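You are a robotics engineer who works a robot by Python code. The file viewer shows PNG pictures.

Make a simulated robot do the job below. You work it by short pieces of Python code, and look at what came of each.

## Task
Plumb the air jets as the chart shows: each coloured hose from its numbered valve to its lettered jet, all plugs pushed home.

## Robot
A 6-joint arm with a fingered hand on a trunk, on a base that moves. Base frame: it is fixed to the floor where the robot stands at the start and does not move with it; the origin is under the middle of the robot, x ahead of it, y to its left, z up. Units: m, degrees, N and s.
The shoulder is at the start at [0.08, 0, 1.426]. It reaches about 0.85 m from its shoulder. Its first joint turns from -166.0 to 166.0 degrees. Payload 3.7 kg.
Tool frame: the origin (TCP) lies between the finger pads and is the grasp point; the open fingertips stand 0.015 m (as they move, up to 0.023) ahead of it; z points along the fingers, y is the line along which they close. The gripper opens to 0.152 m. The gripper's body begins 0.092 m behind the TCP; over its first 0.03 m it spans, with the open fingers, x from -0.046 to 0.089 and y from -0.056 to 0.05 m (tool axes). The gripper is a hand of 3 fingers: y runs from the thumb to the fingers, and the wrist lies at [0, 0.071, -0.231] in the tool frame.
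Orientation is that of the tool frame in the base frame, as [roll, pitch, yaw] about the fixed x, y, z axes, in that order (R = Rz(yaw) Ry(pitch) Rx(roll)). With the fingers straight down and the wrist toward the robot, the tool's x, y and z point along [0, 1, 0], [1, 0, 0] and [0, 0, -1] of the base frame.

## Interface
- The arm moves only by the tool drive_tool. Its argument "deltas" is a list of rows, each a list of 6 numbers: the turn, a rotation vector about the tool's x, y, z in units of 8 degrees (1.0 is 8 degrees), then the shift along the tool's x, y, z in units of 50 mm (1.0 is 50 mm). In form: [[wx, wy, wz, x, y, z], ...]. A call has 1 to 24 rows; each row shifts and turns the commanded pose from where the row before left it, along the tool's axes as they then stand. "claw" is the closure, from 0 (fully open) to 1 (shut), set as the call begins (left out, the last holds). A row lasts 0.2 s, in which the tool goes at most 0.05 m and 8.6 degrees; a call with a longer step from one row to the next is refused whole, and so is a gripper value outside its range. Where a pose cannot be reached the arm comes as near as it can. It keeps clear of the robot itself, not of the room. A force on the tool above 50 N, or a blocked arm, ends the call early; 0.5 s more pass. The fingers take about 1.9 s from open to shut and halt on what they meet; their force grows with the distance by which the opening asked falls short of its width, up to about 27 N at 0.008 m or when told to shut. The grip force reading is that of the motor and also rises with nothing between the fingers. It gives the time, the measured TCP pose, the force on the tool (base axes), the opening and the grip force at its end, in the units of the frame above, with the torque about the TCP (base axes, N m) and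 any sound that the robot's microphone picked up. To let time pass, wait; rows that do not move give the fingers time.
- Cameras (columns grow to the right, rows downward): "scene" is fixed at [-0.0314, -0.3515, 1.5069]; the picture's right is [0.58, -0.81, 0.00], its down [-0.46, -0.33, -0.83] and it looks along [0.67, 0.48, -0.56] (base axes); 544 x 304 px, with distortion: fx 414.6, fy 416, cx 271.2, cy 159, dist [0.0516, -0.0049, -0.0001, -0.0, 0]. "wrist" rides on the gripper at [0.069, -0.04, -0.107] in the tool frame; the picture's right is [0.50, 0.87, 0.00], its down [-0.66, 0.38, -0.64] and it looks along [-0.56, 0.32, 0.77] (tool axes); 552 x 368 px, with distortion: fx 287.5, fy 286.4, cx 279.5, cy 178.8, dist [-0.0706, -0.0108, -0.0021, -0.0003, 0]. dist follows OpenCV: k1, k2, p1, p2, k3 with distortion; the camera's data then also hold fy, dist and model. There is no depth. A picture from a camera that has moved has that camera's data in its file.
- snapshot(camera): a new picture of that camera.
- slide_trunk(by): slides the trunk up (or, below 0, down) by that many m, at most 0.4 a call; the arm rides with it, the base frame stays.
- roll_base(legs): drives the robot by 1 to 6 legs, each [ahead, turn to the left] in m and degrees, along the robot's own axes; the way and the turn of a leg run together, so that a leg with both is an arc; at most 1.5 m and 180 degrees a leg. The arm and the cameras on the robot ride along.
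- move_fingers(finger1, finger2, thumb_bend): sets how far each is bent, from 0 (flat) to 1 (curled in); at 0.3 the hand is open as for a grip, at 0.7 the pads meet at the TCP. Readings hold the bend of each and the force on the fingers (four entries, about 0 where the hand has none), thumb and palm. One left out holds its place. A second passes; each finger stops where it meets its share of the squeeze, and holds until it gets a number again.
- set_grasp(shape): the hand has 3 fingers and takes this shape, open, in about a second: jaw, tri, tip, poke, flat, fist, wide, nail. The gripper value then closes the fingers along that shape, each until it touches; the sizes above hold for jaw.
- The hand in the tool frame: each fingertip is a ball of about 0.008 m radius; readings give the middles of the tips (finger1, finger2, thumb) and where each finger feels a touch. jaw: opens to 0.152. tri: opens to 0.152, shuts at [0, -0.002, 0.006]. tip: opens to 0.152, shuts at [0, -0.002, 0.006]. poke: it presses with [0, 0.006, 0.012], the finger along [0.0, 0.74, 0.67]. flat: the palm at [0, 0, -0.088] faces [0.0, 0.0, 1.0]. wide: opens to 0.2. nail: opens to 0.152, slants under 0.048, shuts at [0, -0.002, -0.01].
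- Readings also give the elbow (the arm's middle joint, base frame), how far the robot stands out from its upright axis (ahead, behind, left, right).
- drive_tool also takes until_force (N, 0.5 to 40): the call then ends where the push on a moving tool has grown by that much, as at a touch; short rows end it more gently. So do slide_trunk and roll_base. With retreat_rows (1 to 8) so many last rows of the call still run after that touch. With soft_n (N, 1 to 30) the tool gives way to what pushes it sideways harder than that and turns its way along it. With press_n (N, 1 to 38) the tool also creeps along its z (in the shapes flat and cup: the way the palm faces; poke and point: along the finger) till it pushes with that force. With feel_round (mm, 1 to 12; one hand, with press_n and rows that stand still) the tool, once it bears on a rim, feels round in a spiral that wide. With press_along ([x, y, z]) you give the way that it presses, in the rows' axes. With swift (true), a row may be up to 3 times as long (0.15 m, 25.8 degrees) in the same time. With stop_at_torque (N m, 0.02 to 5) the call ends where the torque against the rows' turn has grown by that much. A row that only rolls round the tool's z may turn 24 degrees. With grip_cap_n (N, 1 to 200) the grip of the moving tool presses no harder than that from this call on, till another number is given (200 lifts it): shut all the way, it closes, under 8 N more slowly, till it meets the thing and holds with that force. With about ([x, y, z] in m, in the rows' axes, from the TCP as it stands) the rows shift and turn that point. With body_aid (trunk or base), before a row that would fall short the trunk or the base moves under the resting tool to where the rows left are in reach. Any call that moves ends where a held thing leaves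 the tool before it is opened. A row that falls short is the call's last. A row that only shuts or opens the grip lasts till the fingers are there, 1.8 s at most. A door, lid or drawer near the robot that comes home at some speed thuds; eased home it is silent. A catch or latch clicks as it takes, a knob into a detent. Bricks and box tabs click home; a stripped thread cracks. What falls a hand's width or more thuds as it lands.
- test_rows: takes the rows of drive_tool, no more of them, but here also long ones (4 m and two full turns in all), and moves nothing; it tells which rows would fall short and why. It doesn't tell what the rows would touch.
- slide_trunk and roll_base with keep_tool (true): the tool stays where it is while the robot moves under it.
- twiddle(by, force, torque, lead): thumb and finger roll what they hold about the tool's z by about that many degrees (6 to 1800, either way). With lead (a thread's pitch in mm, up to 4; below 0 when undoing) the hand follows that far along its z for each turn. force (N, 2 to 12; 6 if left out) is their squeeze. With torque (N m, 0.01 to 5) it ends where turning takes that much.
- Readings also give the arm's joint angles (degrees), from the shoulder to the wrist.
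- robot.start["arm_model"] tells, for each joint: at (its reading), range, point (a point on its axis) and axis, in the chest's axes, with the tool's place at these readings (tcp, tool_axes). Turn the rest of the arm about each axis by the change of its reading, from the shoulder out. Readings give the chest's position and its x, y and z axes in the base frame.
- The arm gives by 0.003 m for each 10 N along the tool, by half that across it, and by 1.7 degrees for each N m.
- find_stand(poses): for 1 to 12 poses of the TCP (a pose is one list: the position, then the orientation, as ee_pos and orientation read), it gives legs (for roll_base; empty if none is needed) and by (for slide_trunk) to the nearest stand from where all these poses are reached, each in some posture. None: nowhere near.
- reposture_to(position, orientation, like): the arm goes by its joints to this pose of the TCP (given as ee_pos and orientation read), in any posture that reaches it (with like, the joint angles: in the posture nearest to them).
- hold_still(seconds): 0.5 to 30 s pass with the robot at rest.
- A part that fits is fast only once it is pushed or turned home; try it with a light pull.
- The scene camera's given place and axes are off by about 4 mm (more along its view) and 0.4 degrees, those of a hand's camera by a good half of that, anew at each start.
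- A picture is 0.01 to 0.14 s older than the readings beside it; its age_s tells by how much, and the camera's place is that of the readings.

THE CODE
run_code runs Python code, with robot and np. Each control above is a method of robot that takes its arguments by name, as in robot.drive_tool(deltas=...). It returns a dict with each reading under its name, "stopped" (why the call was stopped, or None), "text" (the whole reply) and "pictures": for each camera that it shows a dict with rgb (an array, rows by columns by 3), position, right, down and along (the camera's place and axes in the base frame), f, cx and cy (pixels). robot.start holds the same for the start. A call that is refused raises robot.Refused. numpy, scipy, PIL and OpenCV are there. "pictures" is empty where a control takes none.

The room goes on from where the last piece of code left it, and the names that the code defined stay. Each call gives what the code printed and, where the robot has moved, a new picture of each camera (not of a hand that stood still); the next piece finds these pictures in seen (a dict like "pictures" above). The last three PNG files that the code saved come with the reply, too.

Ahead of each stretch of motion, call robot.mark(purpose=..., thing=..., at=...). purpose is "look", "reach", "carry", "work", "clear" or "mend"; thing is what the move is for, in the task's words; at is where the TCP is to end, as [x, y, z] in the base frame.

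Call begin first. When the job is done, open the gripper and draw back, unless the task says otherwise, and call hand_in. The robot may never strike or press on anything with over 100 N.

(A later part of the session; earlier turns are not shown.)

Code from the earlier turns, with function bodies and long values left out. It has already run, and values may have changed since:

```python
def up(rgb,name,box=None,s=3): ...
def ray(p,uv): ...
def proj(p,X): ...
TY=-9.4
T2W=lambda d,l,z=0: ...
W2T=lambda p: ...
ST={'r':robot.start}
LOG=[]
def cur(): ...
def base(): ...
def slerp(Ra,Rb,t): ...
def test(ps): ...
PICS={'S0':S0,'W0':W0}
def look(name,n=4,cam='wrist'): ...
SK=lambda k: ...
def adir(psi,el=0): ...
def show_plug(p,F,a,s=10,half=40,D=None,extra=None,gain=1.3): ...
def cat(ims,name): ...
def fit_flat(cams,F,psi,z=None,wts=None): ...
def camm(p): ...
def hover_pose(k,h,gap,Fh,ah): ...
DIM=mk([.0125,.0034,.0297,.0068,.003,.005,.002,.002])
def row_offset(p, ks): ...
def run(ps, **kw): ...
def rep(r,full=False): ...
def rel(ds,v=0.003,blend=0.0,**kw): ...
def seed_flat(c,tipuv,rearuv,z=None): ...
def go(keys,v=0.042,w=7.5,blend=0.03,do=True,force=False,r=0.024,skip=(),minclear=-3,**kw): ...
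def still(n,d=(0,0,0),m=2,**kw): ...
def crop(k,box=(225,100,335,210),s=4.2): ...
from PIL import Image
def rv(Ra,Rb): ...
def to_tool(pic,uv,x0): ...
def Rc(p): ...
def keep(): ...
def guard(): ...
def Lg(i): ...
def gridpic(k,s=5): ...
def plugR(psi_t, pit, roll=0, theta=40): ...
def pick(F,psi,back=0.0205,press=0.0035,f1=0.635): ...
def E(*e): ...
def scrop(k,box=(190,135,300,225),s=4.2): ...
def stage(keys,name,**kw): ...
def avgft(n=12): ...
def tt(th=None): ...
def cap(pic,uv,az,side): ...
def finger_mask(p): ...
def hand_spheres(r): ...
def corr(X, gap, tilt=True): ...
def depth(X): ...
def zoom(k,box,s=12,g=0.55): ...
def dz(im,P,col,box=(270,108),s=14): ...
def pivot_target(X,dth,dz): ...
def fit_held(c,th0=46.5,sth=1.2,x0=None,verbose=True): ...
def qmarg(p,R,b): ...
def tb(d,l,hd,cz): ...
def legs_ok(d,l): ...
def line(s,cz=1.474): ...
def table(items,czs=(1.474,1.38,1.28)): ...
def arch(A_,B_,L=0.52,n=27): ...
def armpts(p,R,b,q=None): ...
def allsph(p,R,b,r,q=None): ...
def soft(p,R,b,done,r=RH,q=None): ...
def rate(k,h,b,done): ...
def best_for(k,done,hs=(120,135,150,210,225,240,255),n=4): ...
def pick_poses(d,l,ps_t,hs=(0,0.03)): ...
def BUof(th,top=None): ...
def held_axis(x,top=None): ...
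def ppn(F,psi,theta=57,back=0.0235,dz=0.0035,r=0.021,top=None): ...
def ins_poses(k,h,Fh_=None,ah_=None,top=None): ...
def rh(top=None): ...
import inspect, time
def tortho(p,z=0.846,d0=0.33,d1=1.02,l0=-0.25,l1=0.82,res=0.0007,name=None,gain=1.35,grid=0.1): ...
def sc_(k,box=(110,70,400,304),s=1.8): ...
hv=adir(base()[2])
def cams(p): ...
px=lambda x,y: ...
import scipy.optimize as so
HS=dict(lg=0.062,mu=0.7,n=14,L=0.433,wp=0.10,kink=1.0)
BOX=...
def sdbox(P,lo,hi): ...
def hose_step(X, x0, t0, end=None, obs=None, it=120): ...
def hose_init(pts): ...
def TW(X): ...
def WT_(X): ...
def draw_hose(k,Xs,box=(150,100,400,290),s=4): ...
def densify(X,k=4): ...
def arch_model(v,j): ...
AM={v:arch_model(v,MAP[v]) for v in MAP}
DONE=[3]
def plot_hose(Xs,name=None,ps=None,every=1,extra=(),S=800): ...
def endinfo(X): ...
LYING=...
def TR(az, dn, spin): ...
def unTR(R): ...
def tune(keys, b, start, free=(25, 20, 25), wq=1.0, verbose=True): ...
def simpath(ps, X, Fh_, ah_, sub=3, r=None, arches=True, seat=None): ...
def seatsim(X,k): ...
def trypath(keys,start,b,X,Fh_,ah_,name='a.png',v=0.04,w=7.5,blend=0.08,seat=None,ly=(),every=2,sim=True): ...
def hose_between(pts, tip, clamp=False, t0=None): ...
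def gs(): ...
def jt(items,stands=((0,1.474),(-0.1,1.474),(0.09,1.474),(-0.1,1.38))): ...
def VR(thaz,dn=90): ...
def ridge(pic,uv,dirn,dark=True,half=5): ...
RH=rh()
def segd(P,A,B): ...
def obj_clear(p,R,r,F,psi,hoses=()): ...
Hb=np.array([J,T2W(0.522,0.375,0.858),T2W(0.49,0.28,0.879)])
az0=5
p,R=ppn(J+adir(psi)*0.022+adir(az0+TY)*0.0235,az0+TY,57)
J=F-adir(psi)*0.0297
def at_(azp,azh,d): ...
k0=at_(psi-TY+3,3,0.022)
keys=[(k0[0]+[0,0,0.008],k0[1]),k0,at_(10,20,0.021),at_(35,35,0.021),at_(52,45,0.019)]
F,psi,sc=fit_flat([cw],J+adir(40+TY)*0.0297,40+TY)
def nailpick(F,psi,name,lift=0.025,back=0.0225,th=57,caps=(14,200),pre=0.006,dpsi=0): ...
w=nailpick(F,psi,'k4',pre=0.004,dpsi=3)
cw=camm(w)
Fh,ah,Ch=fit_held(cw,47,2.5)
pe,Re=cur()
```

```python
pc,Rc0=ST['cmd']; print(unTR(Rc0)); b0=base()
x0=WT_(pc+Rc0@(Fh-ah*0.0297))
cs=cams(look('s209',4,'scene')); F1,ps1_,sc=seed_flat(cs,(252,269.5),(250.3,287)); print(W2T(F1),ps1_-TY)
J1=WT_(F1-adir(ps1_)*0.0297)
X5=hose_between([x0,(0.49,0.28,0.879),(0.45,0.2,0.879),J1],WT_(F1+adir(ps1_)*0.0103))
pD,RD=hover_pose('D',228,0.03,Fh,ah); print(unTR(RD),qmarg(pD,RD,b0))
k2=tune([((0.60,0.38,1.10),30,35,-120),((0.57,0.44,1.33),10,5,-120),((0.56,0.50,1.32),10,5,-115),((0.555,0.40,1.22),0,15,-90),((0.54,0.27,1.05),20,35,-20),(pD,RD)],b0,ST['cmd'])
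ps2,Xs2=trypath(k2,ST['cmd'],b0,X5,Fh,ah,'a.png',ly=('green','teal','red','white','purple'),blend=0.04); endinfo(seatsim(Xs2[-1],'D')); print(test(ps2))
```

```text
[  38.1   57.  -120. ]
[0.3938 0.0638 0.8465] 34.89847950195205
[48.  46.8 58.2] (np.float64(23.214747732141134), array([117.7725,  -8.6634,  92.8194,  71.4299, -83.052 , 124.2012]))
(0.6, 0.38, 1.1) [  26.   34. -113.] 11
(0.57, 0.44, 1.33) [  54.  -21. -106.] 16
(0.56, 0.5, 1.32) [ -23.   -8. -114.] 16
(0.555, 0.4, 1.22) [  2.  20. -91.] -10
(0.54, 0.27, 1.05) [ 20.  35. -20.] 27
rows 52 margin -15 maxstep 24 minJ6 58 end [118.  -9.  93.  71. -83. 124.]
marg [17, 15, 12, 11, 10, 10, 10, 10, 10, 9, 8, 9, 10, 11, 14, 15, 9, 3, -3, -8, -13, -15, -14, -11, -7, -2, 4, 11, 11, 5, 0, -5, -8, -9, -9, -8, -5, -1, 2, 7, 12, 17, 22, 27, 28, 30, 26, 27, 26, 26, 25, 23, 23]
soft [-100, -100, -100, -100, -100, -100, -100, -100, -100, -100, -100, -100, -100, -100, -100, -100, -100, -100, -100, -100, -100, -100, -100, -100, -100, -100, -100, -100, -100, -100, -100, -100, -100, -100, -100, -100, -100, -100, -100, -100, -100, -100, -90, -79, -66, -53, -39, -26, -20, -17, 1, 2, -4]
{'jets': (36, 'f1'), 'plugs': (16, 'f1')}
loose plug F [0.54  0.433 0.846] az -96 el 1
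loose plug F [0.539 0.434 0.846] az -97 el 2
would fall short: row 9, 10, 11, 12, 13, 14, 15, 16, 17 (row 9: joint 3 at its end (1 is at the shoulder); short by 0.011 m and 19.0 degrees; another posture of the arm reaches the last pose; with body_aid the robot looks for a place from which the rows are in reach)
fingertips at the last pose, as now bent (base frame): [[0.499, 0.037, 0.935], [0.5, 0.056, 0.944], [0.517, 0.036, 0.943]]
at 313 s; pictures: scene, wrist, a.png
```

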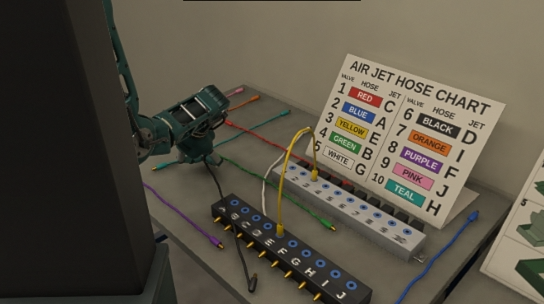

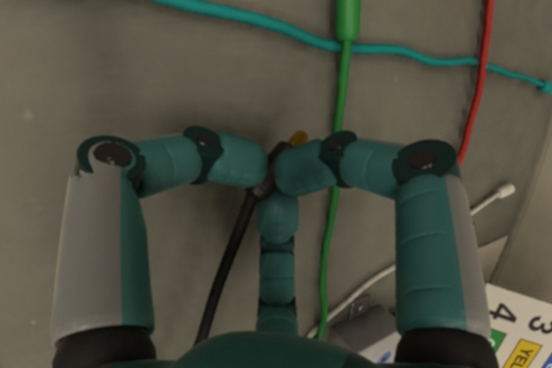

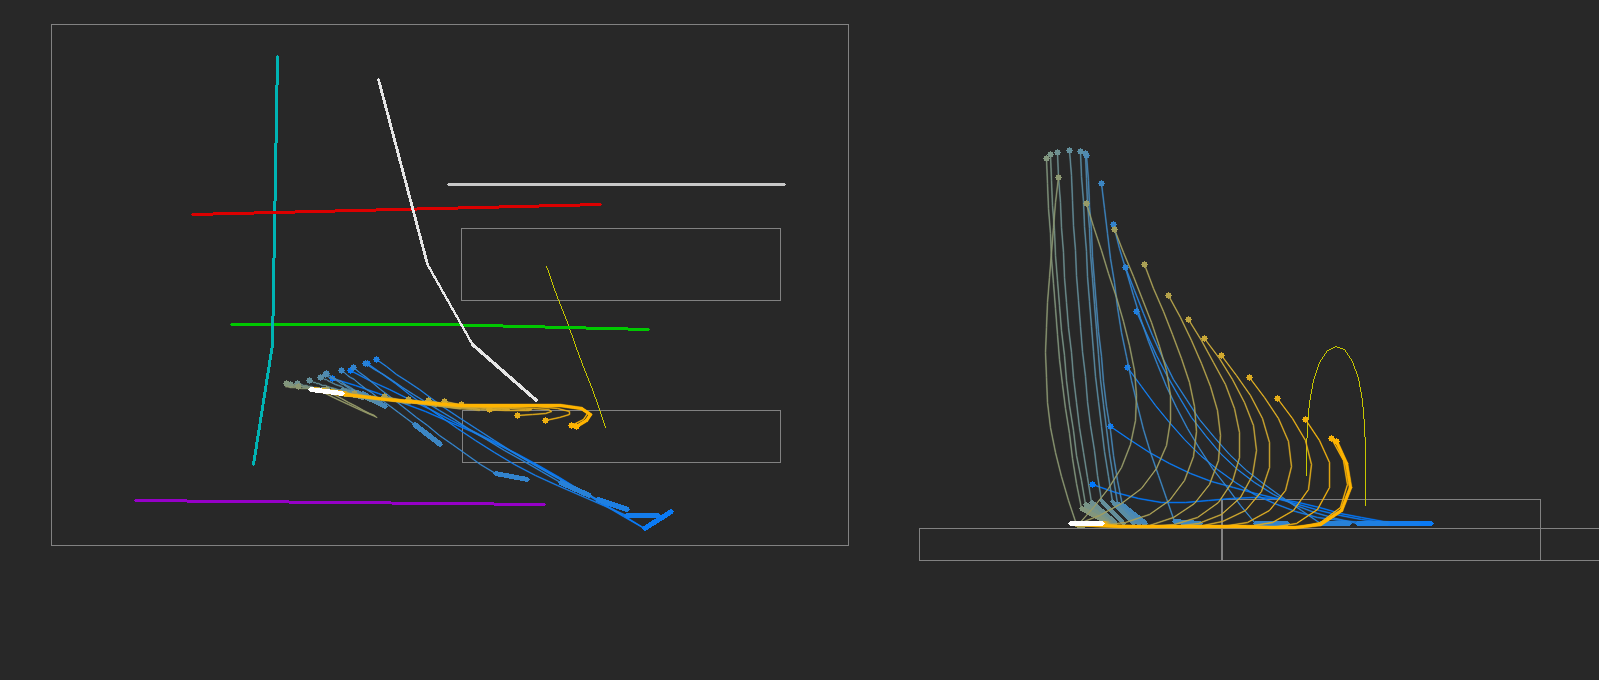

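```python
k1=tune([((0.62,0.44,1.10),35,35,-120),((0.65,0.52,1.30),35,12,-120),((0.66,0.60,1.365),35,5,-120)],b0,ST['cmd'])
ps1,Xs1=trypath(k1,ST['cmd'],b0,X5,Fh,ah,'a.png',ly=('green','teal','red','white','purple'),blend=0.06); print(test(ps1))
SB=-0.13; b1=line(SB); st2=(ps1[-1][0]+hv*SB,ps1[-1][1]); X6=simpath([ps1[-1],st2],Xs1[-1],Fh,ah,sub=8)[-1]; print(W2T(st2[0]))
k2=tune([((0.555,0.39,1.31),20,8,-100),((0.53,0.26,1.17),15,20,-50),((0.51,0.18,1.02),30,35,15),(pD,RD)],b1,st2)
ps2,Xs2=trypath(k2,st2,b1,X6,Fh,ah,'b.png',ly=('green','teal','red','white','purple'),blend=0.06); endinfo(seatsim(Xs2[-1],'D'))
jt([('D',ins_poses('D',228)),('pick',pick_poses(0.555,0.48,80)),('6 225',ins_poses('6',225)),('6 200',ins_poses('6',200))],((SB,1.474),(-0.1,1.474)))
```

```text
(0.62, 0.44, 1.1) [  30.   36. -111.] 16
(0.65, 0.52, 1.3) [  48.    6. -113.] 16
(0.66, 0.6, 1.365) [  44.    5. -119.] 16
rows 15 margin 14 maxstep 8 minJ6 91 end [ 20.  27. 131.  50. -99.  53.]
marg [17, 16, 14, 13, 13, 14, 14, 15, 14, 14, 14, 15, 15, 14, 15, 16]
soft [-100, -100, -100, -100, -100, -100, -100, -100, -100, -100, -100, -100, -100, -100, -100, -100]
{}
loose plug F [0.649 0.59  0.883] az -118 el -90
every row is in reach
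fingertips at the last pose, as now bent (base frame): [[0.74, 0.479, 1.373], [0.748, 0.468, 1.356], [0.735, 0.49, 1.358]]
[0.5694 0.5068 1.365 ]
(0.555, 0.39, 1.31) [ 43.  -4. -94.] 16
(0.53, 0.26, 1.17) [ 38.  27. -57.] 16
(0.51, 0.18, 1.02) [38. 32. 12.] 16
rows 27 margin 13 maxstep 9 minJ6 52 end [ 85. -13.  97.  70. -52. 136.]
marg [15, 14, 13, 13, 16, 15, 14, 14, 15, 15, 15, 15, 15, 14, 14, 14, 14, 14, 14, 15, 15, 16, 16, 16, 16, 16, 17, 17]
soft [-100, -100, -100, -100, -100, -100, -100, -100, -100, -100, -100, -100, -100, -100, -91, -72, -56, -40, -29, -19, -13, -10, -10, -10, -3, 10, 2, -4]
{'jets': (36, 'f1'), 'plugs': (16, 'f1')}
loose plug F [0.549 0.46  0.846] az 85 el 1
loose plug F [0.548 0.499 0.846] az -51 el 1
D              14   87  -12   89   78  -51  128    |  16   95  -12   88   78  -59  126    
pick          -99                                  | -99   23   32   41   25  -97   -9    
6 225          22   76   28   34   97  -37  108    |  23   80   26   38   93  -41  112    
6 200           6   65   14   59   93   -4  127    |  -4   70   11   62   83   -8  135
at 313 s; pictures: scene, wrist, a.png, b.png
```

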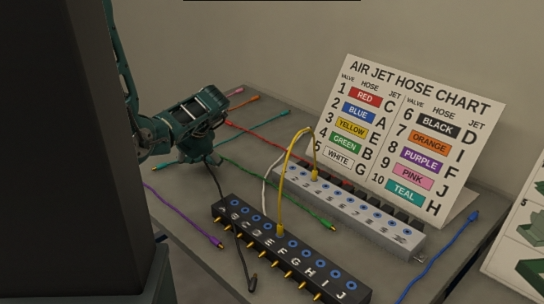

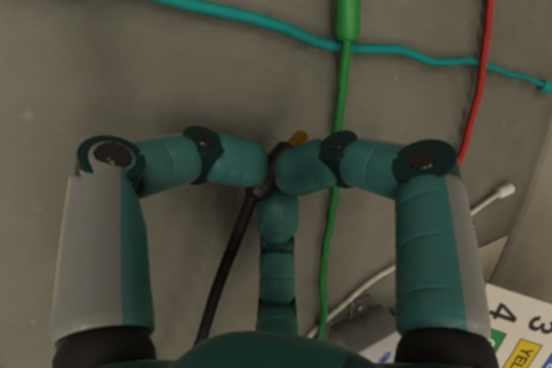

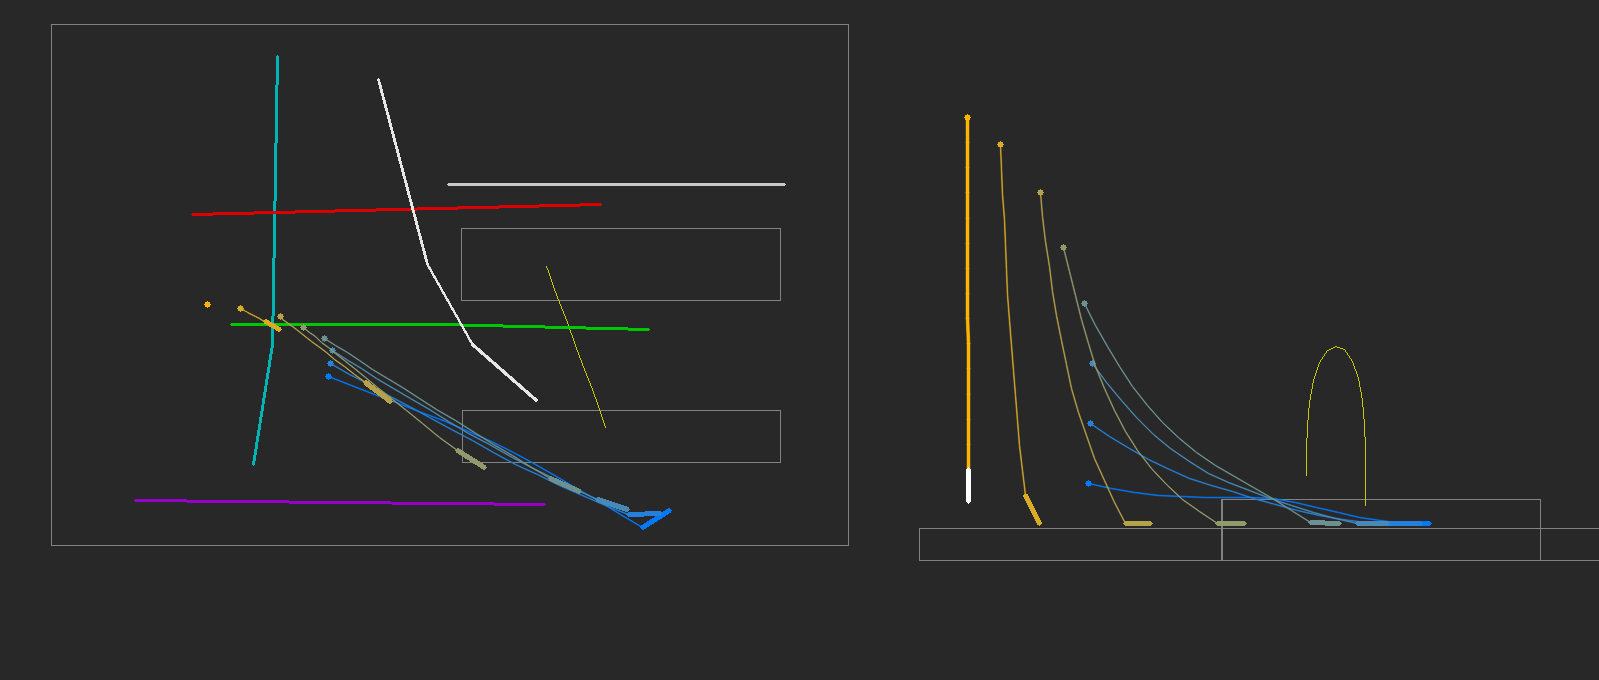

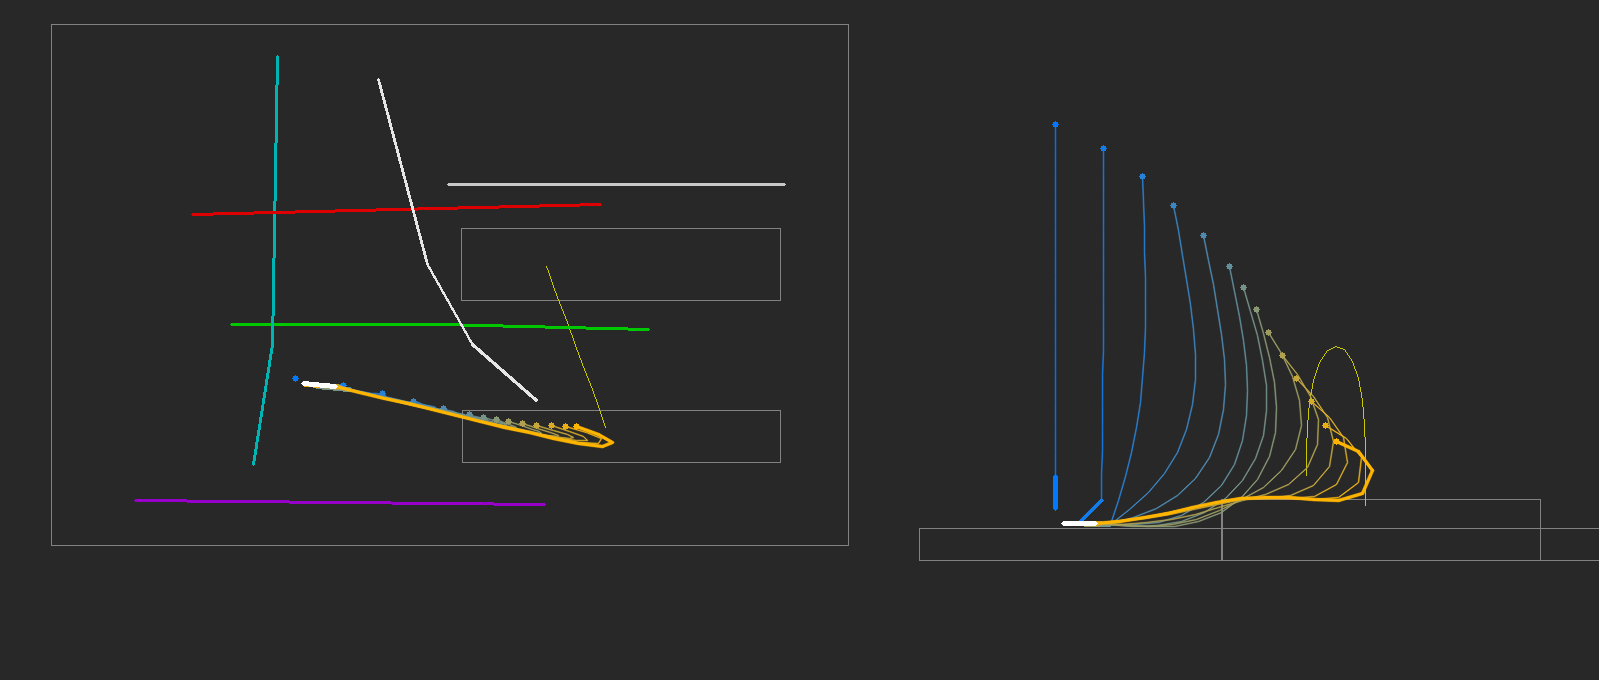

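```python
def _A(n):
    rows=[];rad=[];own=[]
    def add(i,u,r): 
        v=np.zeros(n+2); v[i]=1-u; v[i+1]=u; rows.append(v); rad.append(r)
    for u in (0.3,0.5,0.75,1): add(0,u,0.003)
    for i in range(1,n):
        add(i,0.33,0.003); add(i,0.67,0.003)
        if i<n-1: add(i,1,0.003)
    add(n,0.0,0.0062); add(n,0.38,0.0068); add(n,0.72,0.0068); add(n,1.0,0.0034)
    return np.array(rows),np.array(rad)
AQ,RQ=_A(HS['n'])
def hose_step(X,x0,t0,end=None,obs=None,it=120,clamp=True,endclamp=True):
    n=HS['n']; l=np.r_[np.full(n,HS['L']/n),0.040]; k=np.full(n+1,HS['lg']**3/l[0]); k[0]*=2 if clamp else 0.005; k[-1]*=2 if (end is not None and endclamp) else 0.002
    m=np.r_[np.full(n,l[0]),0]; m[-2]+=HS['wp']*0.55-l[0]/2; m[-1]=HS['wp']*0.45; kc=50.; eps=3e-4; mu=HS['mu']
    Qp=AQ@X
    if obs is not None:
        C,Rr=obs; near=(np.linalg.norm(Qp[:,None]-C[None],axis=2)-Rr[None]).min(0)<0.05; C,Rr=C[near],Rr[near]
        if not len(C): obs=None
    def boxes(Q): return [(np.maximum(RQ-sd,0),g) for sd,g in (sdbox(Q,lo,hi) for lo,hi in BOX)]
    Nn=np.minimum(sum(kc*c[0] for c in boxes(Qp)),0.2); ax=(X[-1]-X[-2])/0.04; flat=abs(ax[2])<0.15 and Nn[-4:].sum()>0
    Npl=Nn[-4:].sum() if flat else 0
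    if flat: Nn[-4:]=0
    lat=np.array([-ax[1],ax[0],0])
    def fg(u):
        u=u.reshape(-1,3); nu=np.linalg.norm(u,axis=1,keepdims=True); t=u/nu; P=x0+np.cumsum(t*l[:,None],0); Q=AQ[:,:1]*x0+AQ[:,1:]@P
        dt=np.diff(np.vstack([t0,t]),axis=0); En=0.5*(k*(dt**2).sum(1)).sum(); gt=k[:,None]*dt; gt[:-1]-=k[1:,None]*dt[1:]
        En+=m@P[:,2]; gQ=np.zeros_like(Q)
        for pen,g in boxes(Q): En+=0.5*kc*(pen**2).sum(); gQ-=kc*pen[:,None]*g
        if obs is not None:
            D=Q[:,None]-C[None]; d=np.linalg.norm(D,axis=2); pen=np.maximum(Rr[None]+RQ[:,None]-d,0)
            if end is not None: pen[-4:]=0
            En+=0.5*30*(pen**2).sum(); gQ-=30*((pen/d)[:,:,None]*D).sum(1)
        dv=(Q-Qp)*[1,1,0]; s_=np.sqrt((dv**2).sum(1)+eps**2); En+=mu*Nn@s_; gQ+=(mu*Nn/s_)[:,None]*dv
        if flat:
            dm=dv[-3]; dd=dv[-2]-dv[-4]; a1,a2,a3=dm@ax,0.15*dm@lat,0.3*dd@lat; s_=np.sqrt(a1*a1+a2*a2+a3*a3+eps**2); En+=mu*Npl*s_; c=mu*Npl/s_
            gQ[-3]+=c*(a1*ax+0.15*a2*lat); gQ[-2]+=c*0.3*a3*lat; gQ[-4]-=c*0.3*a3*lat
        gP=AQ[:,1:].T@gQ; gP[:,2]+=m
        if end is not None:
            for i,q in ((-2,end[0]),(-1,end[1])): En+=150*((P[i]-q)**2).sum(); gP[i]+=300*(P[i]-q)
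        gt+=l[:,None]*np.cumsum(gP[::-1],0)[::-1]; gu=(gt-t*(gt*t).sum(1,keepdims=True))/nu
        return En*100,gu.ravel()*100
    u0=np.diff(np.vstack([x0,X[1:]]),axis=0); u0/=np.linalg.norm(u0,axis=1,keepdims=True)
    u=so.minimize(fg,u0.ravel(),jac=True,method='L-BFGS-B',options=dict(maxiter=it,maxcor=30)).x.reshape(-1,3); t=u/np.linalg.norm(u,axis=1,keepdims=True)
    return np.vstack([x0,x0+np.cumsum(t*l[:,None],0)])
def simpath(ps,X,Fh_,ah_,sub=3,r=None,arches=True,seat=None):
    out=[]; AO=np.vstack([densify(AM[v],3) for v in DONE]); N_,C0_,Rr0=hand_spheres(r or RH); Jt=Fh_-ah_*0.0297
    fi=np.array([n in('f1','f2','th') for n in N_]); C0_=np.vstack([C0_,(C0_[fi][1:]+C0_[fi][:-1])[np.linalg.norm(np.diff(C0_[fi],axis=0),axis=1)<0.03]/2]); Rr0=np.r_[Rr0,np.full(len(C0_)-len(Rr0),0.0095)]
    for i in range(len(ps)-1):
        for u in np.linspace(0,1,sub+1)[1:]:
            p_=ps[i][0]+(ps[i+1][0]-ps[i][0])*u; R_=slerp(ps[i][1],ps[i+1][1],u)
            x0=WT_(p_+R_@Jt); t0=WT_(-R_@ah_); C_=WT_(p_+C0_@R_.T); Rr_=Rr0
            if arches: C_=np.vstack([C_,AO]); Rr_=np.r_[Rr_,np.full(len(AO),0.007)]
            if seat is None:
                X=X.copy(); X[1]+=x0-X[0]; X=hose_step(X,x0,t0,obs=(C_,Rr_),it=150,clamp=False)
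            else: X=hose_step(X,WT_(SK(seat))+[0,0,0.0297],np.array([0,0,1.]),end=(x0,x0-t0*0.04),obs=(C_,Rr_),it=150,endclamp=False)
        out.append(X)
    return out
def hose_between(pts,tip,clamp=False,t0=None):
    pts=np.array(pts,float); c=np.r_[0,np.cumsum(np.linalg.norm(np.diff(pts,axis=0),axis=1))]; s_=np.linspace(0,c[-1],HS['n']+1)
    X=np.vstack([np.stack([np.interp(s_,c,pts[:,j]) for j in range(3)],1),tip]); d=np.array(tip)-pts[-1]; d/=np.linalg.norm(d)
    for i in range(4): X=hose_step(X,pts[0],np.array([0,0,1.]) if t0 is None else t0,end=(pts[-1],pts[-1]+d*0.04),clamp=clamp,it=300,endclamp=False)
    return X
def seatsim(X,k):
    t_=(X[1]-X[0])/np.linalg.norm(X[1]-X[0])
    for u in (0.15,0.3,0.45,0.6,0.8,1,1,1):
        d_=t_*(1-u)+np.array([0,0,u]); X=hose_step(X,WT_(SK(k))+[0,0,0.0297],d_/np.linalg.norm(d_),it=300)
    return X
t0_=time.time()
SB=-0.10; b1=line(SB); k1[-1]=(T2W(0.645,0.595,1.36),k1[-1][1]); st2=(k1[-1][0]+hv*SB,k1[-1][1]); print(W2T(st2[0]))
xh=WT_(st2[0]+st2[1]@(Fh-ah*0.0297)); X6=hose_init([xh,xh-[0,0,0.48]])
k2=tune([((0.575,0.40,1.31),30,3,-100),((0.585,0.28,1.15),30,25,-50),((0.555,0.20,1.0),38,35,15),(pD,RD)],b1,st2)
ps2,Xs2=trypath(k2,st2,b1,X6,Fh,ah,None,blend=0.06); Xe=seatsim(Xs2[-1],'D'); endinfo(Xe); print(time.time()-t0_)
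plot_hose(Xs2,'b.png',every=3,extra=[LYING[k] for k in ('green','teal','red','white','purple')]+[(Xe,(255,0,255))]);
```

```text
[0.5753 0.5233 1.36  ]
(0.575, 0.4, 1.31) [ 44.  -4. -97.] 16
(0.585, 0.28, 1.15) [ 35.  26. -51.] 16
(0.555, 0.2, 1.0) [41. 34. 14.] 16
rows 27 margin 11 maxstep 10 minJ6 60 end [ 93. -13.  97.  71. -60. 132.]
marg [12, 11, 11, 13, 16, 16, 17, 17, 16, 15, 15, 15, 15, 15, 14, 14, 14, 15, 15, 15, 15, 16, 16, 17, 17, 18, 19, 19]
soft [-100, -100, -100, -100, -100, -100, -100, -100, -100, -100, -100, -100, -100, -100, -82, -60, -42, -29, -20, -13, -7, -2, 0, 3, 0, 7, 0, -4]
{'jets': (36, 'f1'), 'plugs': (16, 'f1')}
loose plug F [0.562 0.45  0.846] az 93 el 2
loose plug F [0.539 0.45  0.846] az 88 el 4
1.3405547142028809
at 313 s; pictures: b.png
```

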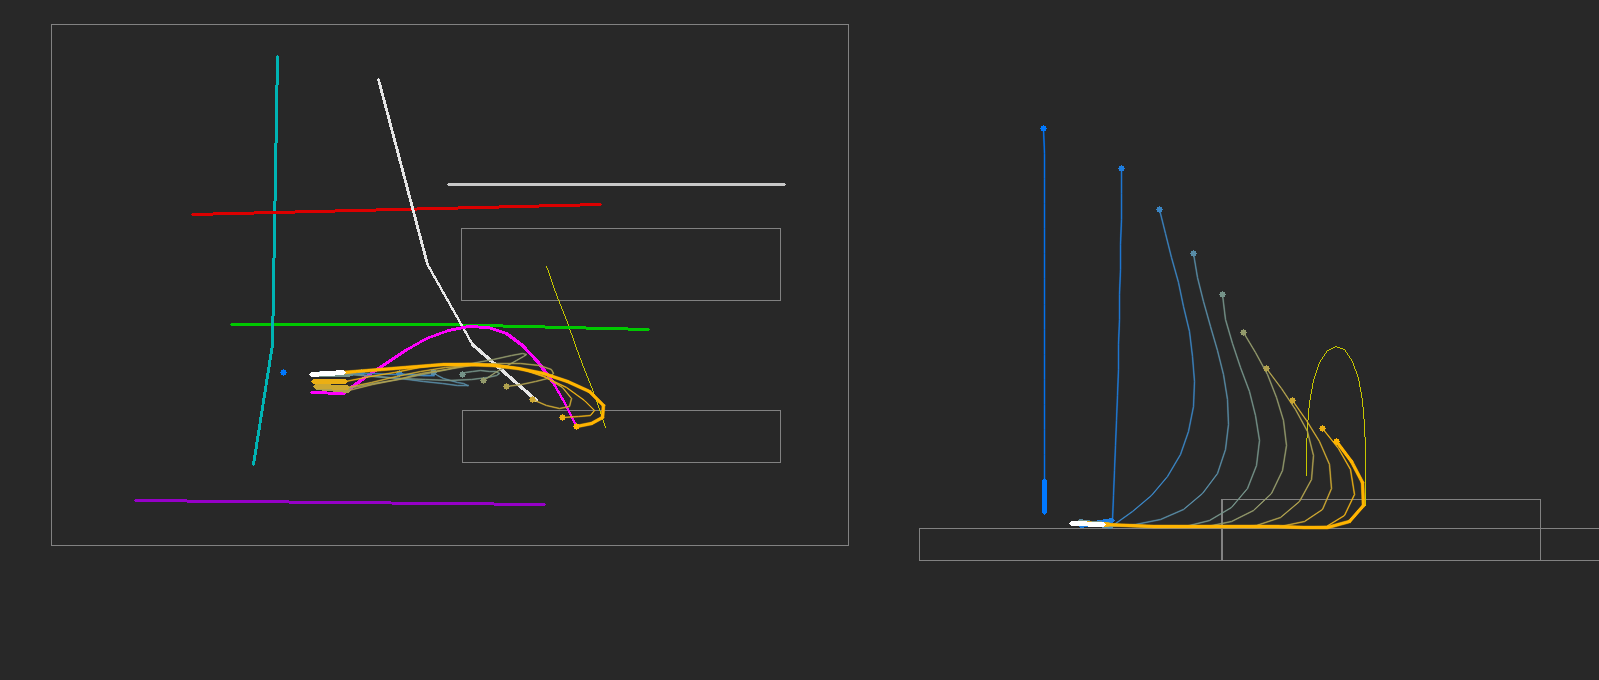

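```python
robot.mark(purpose='carry',thing='black hose, plug for jet D',at=[float(x) for x in pD])
k1=tune([((0.61,0.44,1.10),32,35,-115),((0.64,0.51,1.31),45,8,-115),((0.665,0.61,1.365),42,5,-118)],base(),ST['cmd'])
go(k1,v=0.032,blend=0.06,r=RH); gs()
rep(robot.roll_base(legs=[[-0.10,0]])); ST['cmd']=cur(); gs(); print(base(),W2T(cur()[0]))
s=look('s210',4,'scene'); w=look('k4e',4)
up(s['rgb'],'a.png',(100,0,400,290),3.5); cat([crop('k4c'),crop('k4e')],'b.png')
```

```text
(0.61, 0.44, 1.1) [  29.   38. -108.] 15
(0.64, 0.51, 1.31) [  51.    3. -111.] 16
(0.665, 0.61, 1.365) [  42.    5. -118.] 17
rows 19 margin 13 maxstep 8 minJ6 91 end [ 18.  28. 130.  47. -97.  53.] | every row is in reach | {}
t 316.9 pos [0.7576, 0.4947, 1.3637] ori [101.3, -61.5, 112.4] F [0.3, -0.3, -0.4] ff [5.2, 20.2, 18.9, 0.1] chz 1.4763 stop  []
[5.2, 20.2, 18.9] [[8.1, 5.9, -10.8], [-12.6, 8.2, -11.4], [0.0, -12.8, -11.9]] [[2.4, 1.1, -5.1], [-11.4, 0.9, -6.8], [-3.4, -8.0, -8.6]]
t 318.6 pos [0.6748, 0.4331, 1.3655] ori [101.1, -61.5, 112.6] F [0.5, -0.5, -0.4] ff [4.7, 20.7, 19.8, 0.0] chz 1.4743 stop  []
[4.7, 20.7, 19.8] [[8.0, 4.9, -12.2], [-12.6, 8.2, -11.4], [0.0, -12.8, -11.9]] [[3.1, 1.0, -3.9], [-10.7, 0.1, -5.3], [-4.2, -7.9, -7.3]]
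(0.1458, 0.1072, np.float64(36.44819988911449), 1.4743) [0.595  0.5375 1.3655]
at 319 s; pictures: scene, wrist, a.png, b.png
```

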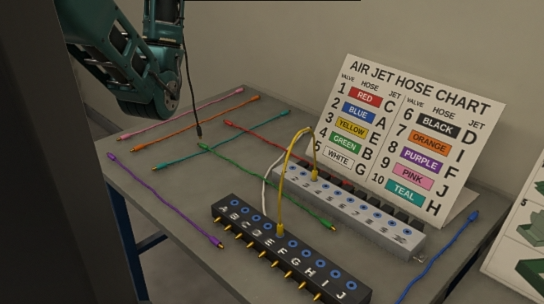

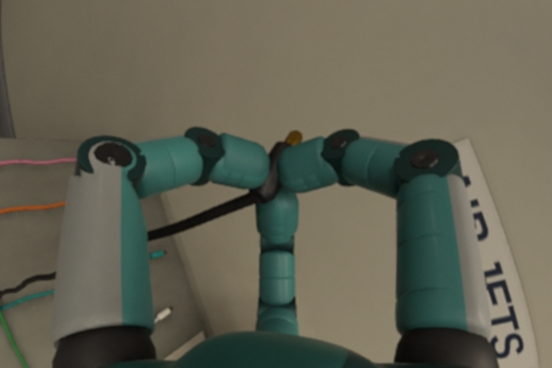

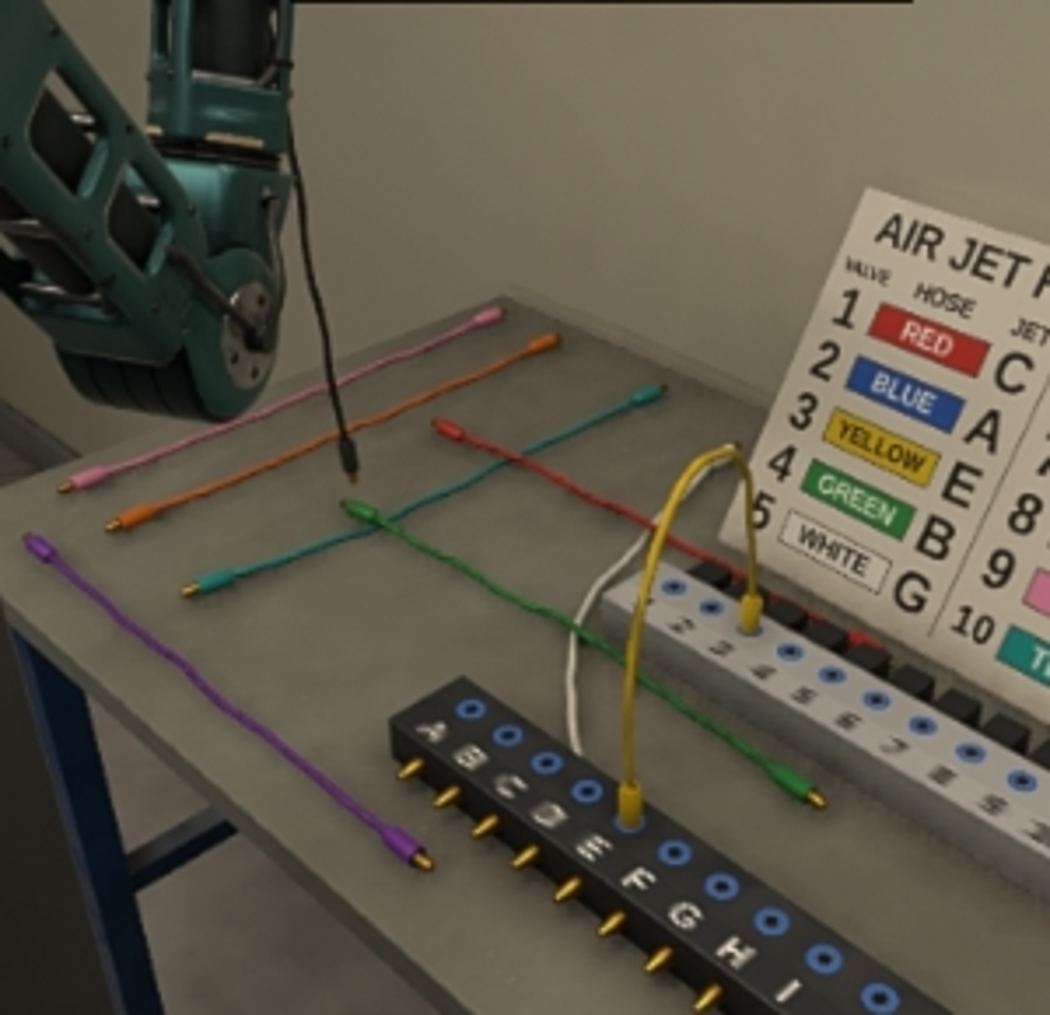

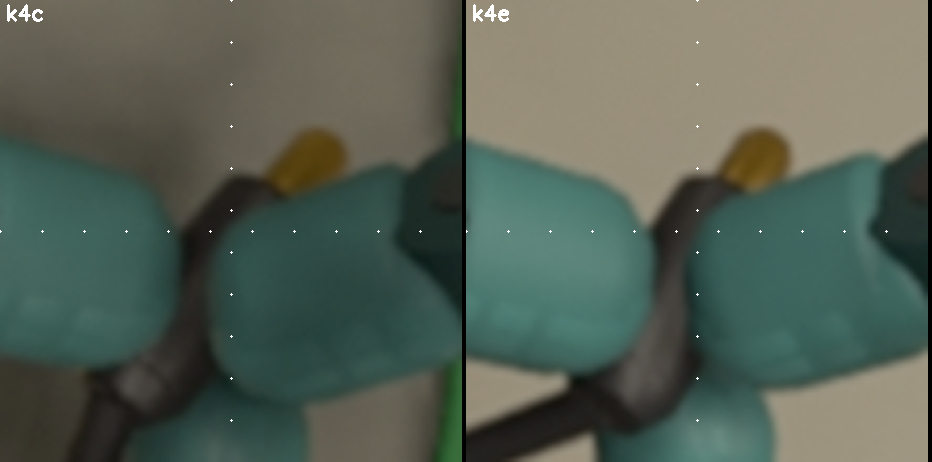

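```python
cw=camm(w); Fh,ah,Ch=fit_held(cw,43,2.5)
pc,Rc0=ST['cmd']; xh=WT_(pc+Rc0@(Fh-ah*0.0297)); cs=cams(s); d_=WT_(ray(cs,(200.6,138))); o_=WT_(cs['position']); t=((xh[:2]-o_[:2])@d_[:2])/(d_[:2]@d_[:2]); print(xh,o_+t*d_,'hang',xh[2]-(o_+t*d_)[2])
pD,RD=hover_pose('D',228,0.025,Fh,ah); b1=base()
X6=hose_init([xh,xh-[0,0,0.48]])
k2=tune([((0.588,0.51,1.33),42,3,-113),((0.56,0.41,1.30),42,-2,-97),((0.58,0.28,1.15),35,26,-51),((0.555,0.20,1.0),41,34,14),(pD,RD)],b1,ST['cmd'],verbose=False)
ps2,Xs2=trypath(k2,ST['cmd'],b1,X6,Fh,ah,None,blend=0.04,v=0.03,w=6.5); Xe=seatsim(Xs2[-1],'D'); endinfo(Xe); t_=test(ps2); print(t_)
```

```text
back 22.0 theta 34.9 ntilt 0.8 seat -1.4 0.4 sc 1.54 tip [10.4  7.1 21.1]
[0.5849 0.5269 1.3552] [0.6055 0.5132 0.8869] hang 0.4682544507756905
rows 32 margin 14 maxstep 9 minJ6 54 end [ 86. -14. 103.  57. -54. 145.]
marg [17, 16, 15, 14, 14, 15, 16, 16, 17, 16, 15, 15, 15, 15, 15, 15, 15, 14, 14, 14, 15, 15, 15, 15, 16, 16, 16, 16, 16, 16, 16, 17, 17]
soft [-100, -100, -100, -100, -100, -100, -100, -100, -100, -100, -100, -100, -100, -100, -100, -100, -97, -76, -57, -42, -30, -22, -14, -9, -6, -3, -1, 1, 1, 6, 11, 2, -1]
{'jets': (36, 'f1'), 'plugs': (17, 'f1')}
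loose plug F [0.543 0.501 0.846] az 73 el 2
loose plug F [0.529 0.507 0.846] az 71 el 5
every row is in reach
fingertips at the last pose, as now bent (base frame): [[0.5, 0.036, 0.927], [0.503, 0.056, 0.938], [0.517, 0.036, 0.937]]
at 321 s; pictures: scene, wrist
```

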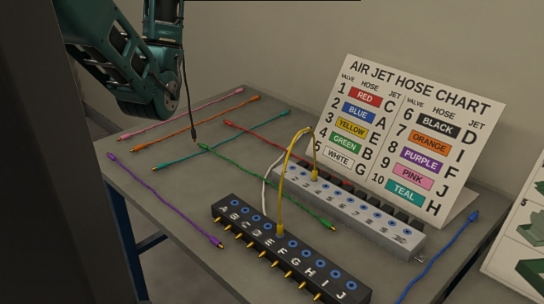

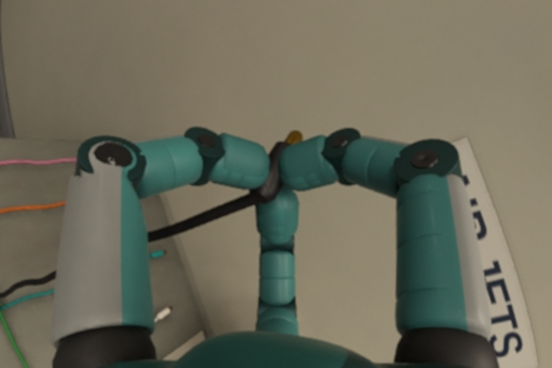

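```python
k2=tune([((0.585,0.48,1.335),42,3,-113),((0.562,0.385,1.30),42,-2,-97),((0.58,0.27,1.15),35,26,-51),((0.555,0.195,1.0),41,34,14),(pD,RD)],b1,ST['cmd'],verbose=False)
ps2,Xs2=trypath(k2,ST['cmd'],b1,X6,Fh,ah,None,blend=0.04,v=0.03,w=6.5); Xe=seatsim(Xs2[-1],'D'); endinfo(Xe); t_=test(ps2); print(t_[:100])
if t_.startswith('every'):
    run(ps2); gs()
    s=look('s211',4,'scene'); w=look('k4f',6)
    Image.fromarray(draw_hose('s211',[Xs2[-1]],(140,110,340,270),5)).save('a.png'); up(w['rgb'],'b.png',None,2.2)
```

```text
rows 33 margin 15 maxstep 8 minJ6 54 end [ 86. -14. 103.  57. -54. 145.]
marg [17, 16, 15, 15, 14, 14, 16, 16, 17, 17, 16, 15, 15, 15, 15, 16, 15, 15, 15, 15, 15, 15, 15, 15, 16, 16, 16, 16, 16, 16, 16, 17, 17, 17]
soft [-100, -100, -100, -100, -100, -100, -100, -100, -100, -100, -100, -100, -100, -100, -100, -100, -100, -87, -67, -49, -33, -23, -15, -9, -5, 0, 2, 2, 3, 2, 8, 11, 2, -1]
{'jets': (36, 'f1'), 'plugs': (17, 'f1')}
loose plug F [0.546 0.465 0.846] az 75 el 2
loose plug F [0.53  0.47  0.846] az 72 el 4
every row is in reach
fingertips at the last pose, as now bent (base frame): [[0.499, 0.036, 0.928],
t 325.3 pos [0.6087, 0.1581, 1.119] ori [-125.7, -32.9, -42.7] F [-0.3, -0.1, -0.1] ff [14.8, 16.5, 16.4, 0.1] chz 1.4745 stop  []
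t 329.0 pos [0.5102, 0.0444, 0.9241] ori [-161.5, 29.9, -108.0] F [-0.1, -0.4, -0.8] ff [14.4, 17.5, 17.9, 0.0] chz 1.4745 stop  []
[14.4, 17.5, 17.9] [[4.2, 2.1, -16.2], [-13.5, 8.1, -8.4], [0.2, -12.7, -8.1]] [[-3.0, -0.8, -8.7], [-11.2, 1.8, -3.9], [-4.3, -7.7, -4.2]]
at 329 s; pictures: scene, wrist, a.png, b.png
```

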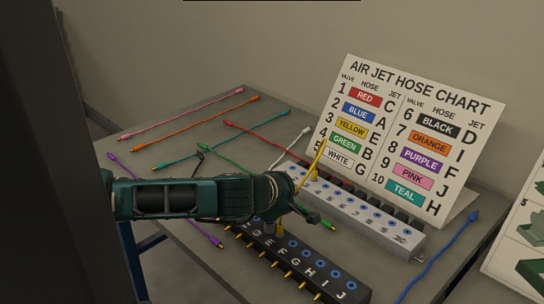

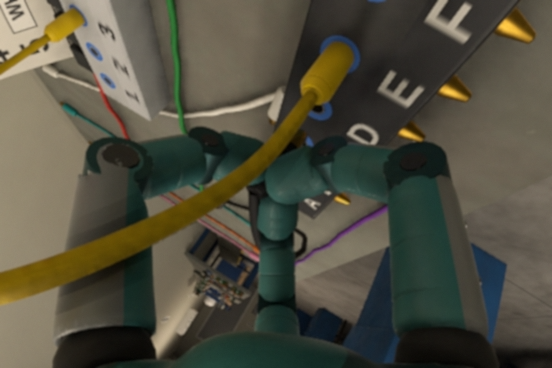

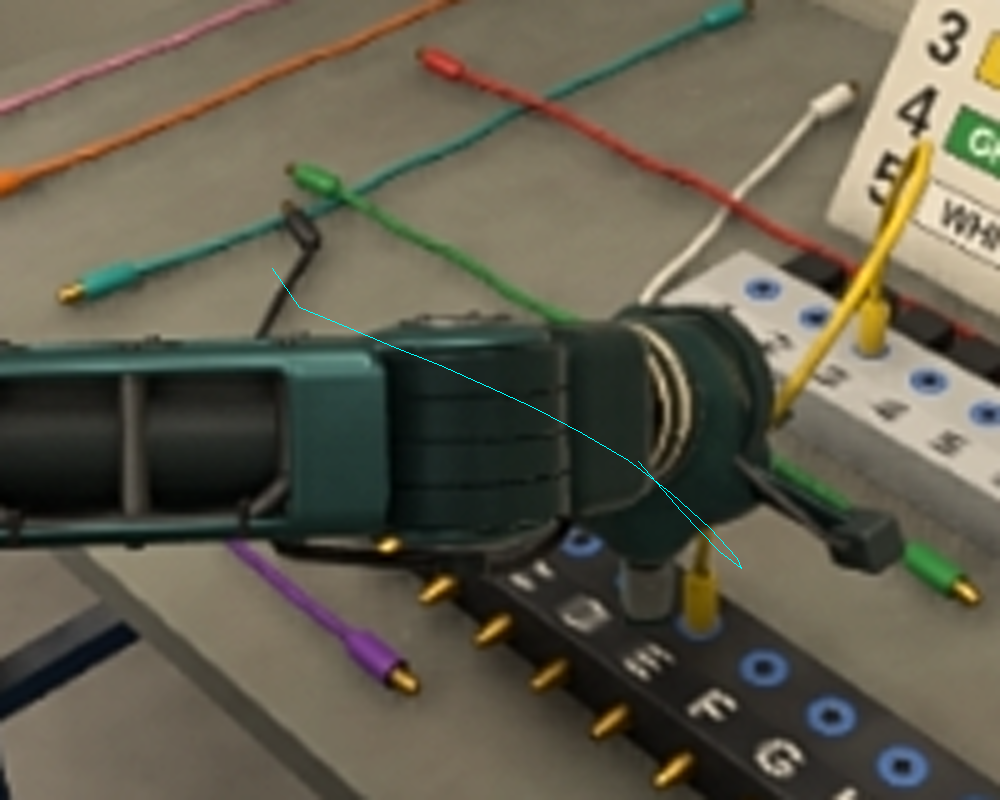

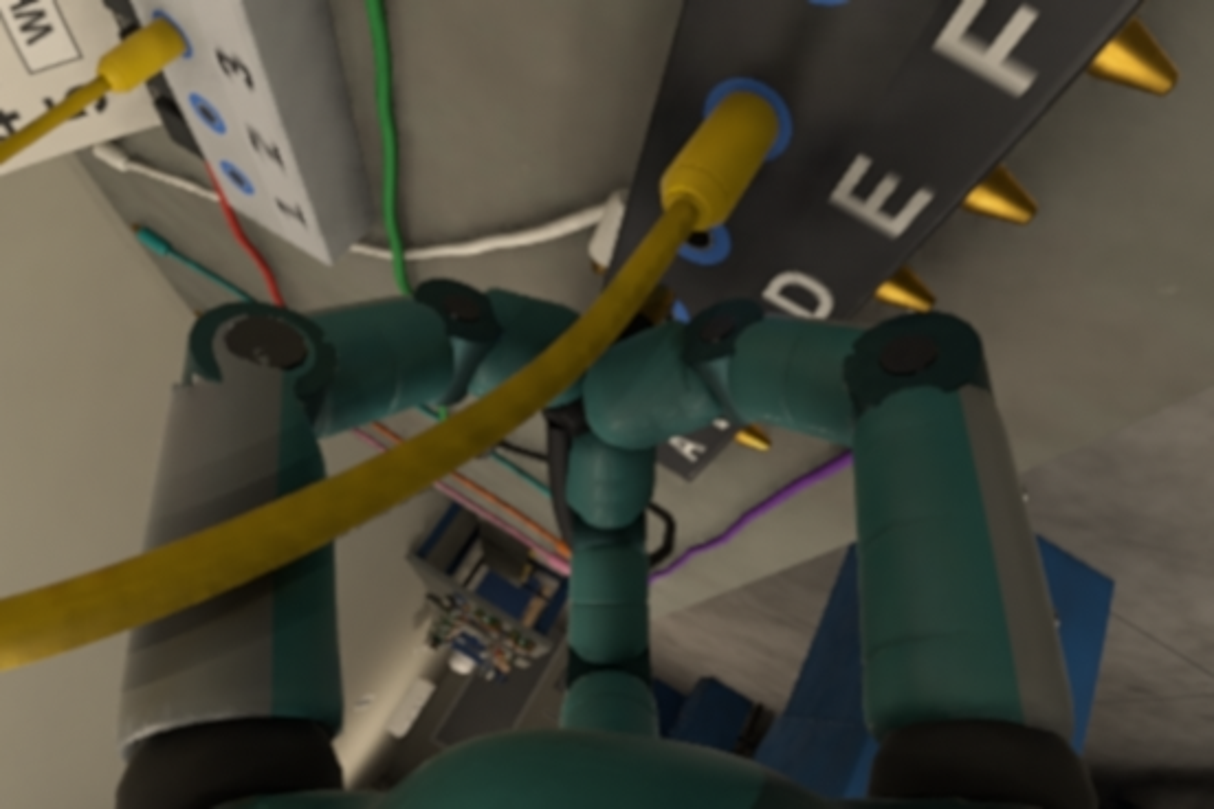

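```python
w=look('k4f',12); cw=camm(w)
Image.fromarray(zoom('k4f',(235,85,345,215),8,0.5)).save('a.png')
pe,Re=cur(); print(unTR(Re), proj(cw,SK('D')), proj(cw,pe+Re@(Fh+ah*DIM['lb'])))
x,v=row_offset(cw,['F','D']); print(x,v)
for L in LOG[-8:]: print(L['time_s'],[L['finger forces'][i] for i in (0,1,4)],L['bend'],np.round(np.array(L['fingertips'])*1e3,1).tolist())
```

```text
[47.5 55.3 61.1] [316.754  104.9953] [297.6478 133.8773]
[-0.0006  0.0011  0.0009] 0.3714840622793418
307.6 [0.0, 0.2, 0.2] [0.69, 0.69, 0.55] [[17.7, 10.6, -9.8], [-19.1, 11.1, -10.7], [0.2, -21.2, -10.2]]
309.6 [4.1, 9.6, 7.6] [0.75, 0.72, 0.59] [[10.0, 4.7, -12.7], [-13.5, 8.5, -10.0], [0.3, -14.9, -9.7]]
311.1 [1.6, 10.3, 10.6] [0.74, 0.72, 0.59] [[9.9, 5.6, -11.8], [-13.5, 8.5, -10.0], [-0.5, -14.3, -9.6]]
312.6 [6.5, 18.5, 19.5] [0.76, 0.72, 0.59] [[7.4, 3.5, -12.1], [-13.8, 8.0, -10.9], [-0.5, -14.3, -9.6]]
316.9 [5.2, 20.2, 18.9] [0.75, 0.72, 0.59] [[8.1, 5.9, -10.8], [-12.6, 8.2, -11.4], [0.0, -12.8, -11.9]]
318.6 [4.7, 20.7, 19.8] [0.75, 0.72, 0.59] [[8.0, 4.9, -12.2], [-12.6, 8.2, -11.4], [0.0, -12.8, -11.9]]
325.3 [14.8, 16.5, 16.4] [0.78, 0.72, 0.6] [[3.7, 2.1, -15.7], [-13.5, 8.1, -8.4], [0.2, -12.7, -8.1]]
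329.0 [14.4, 17.5, 17.9] [0.78, 0.71, 0.61] [[4.2, 2.1, -16.2], [-13.5, 8.1, -8.4], [0.2, -12.7, -8.1]]
at 329 s; pictures: a.png
```

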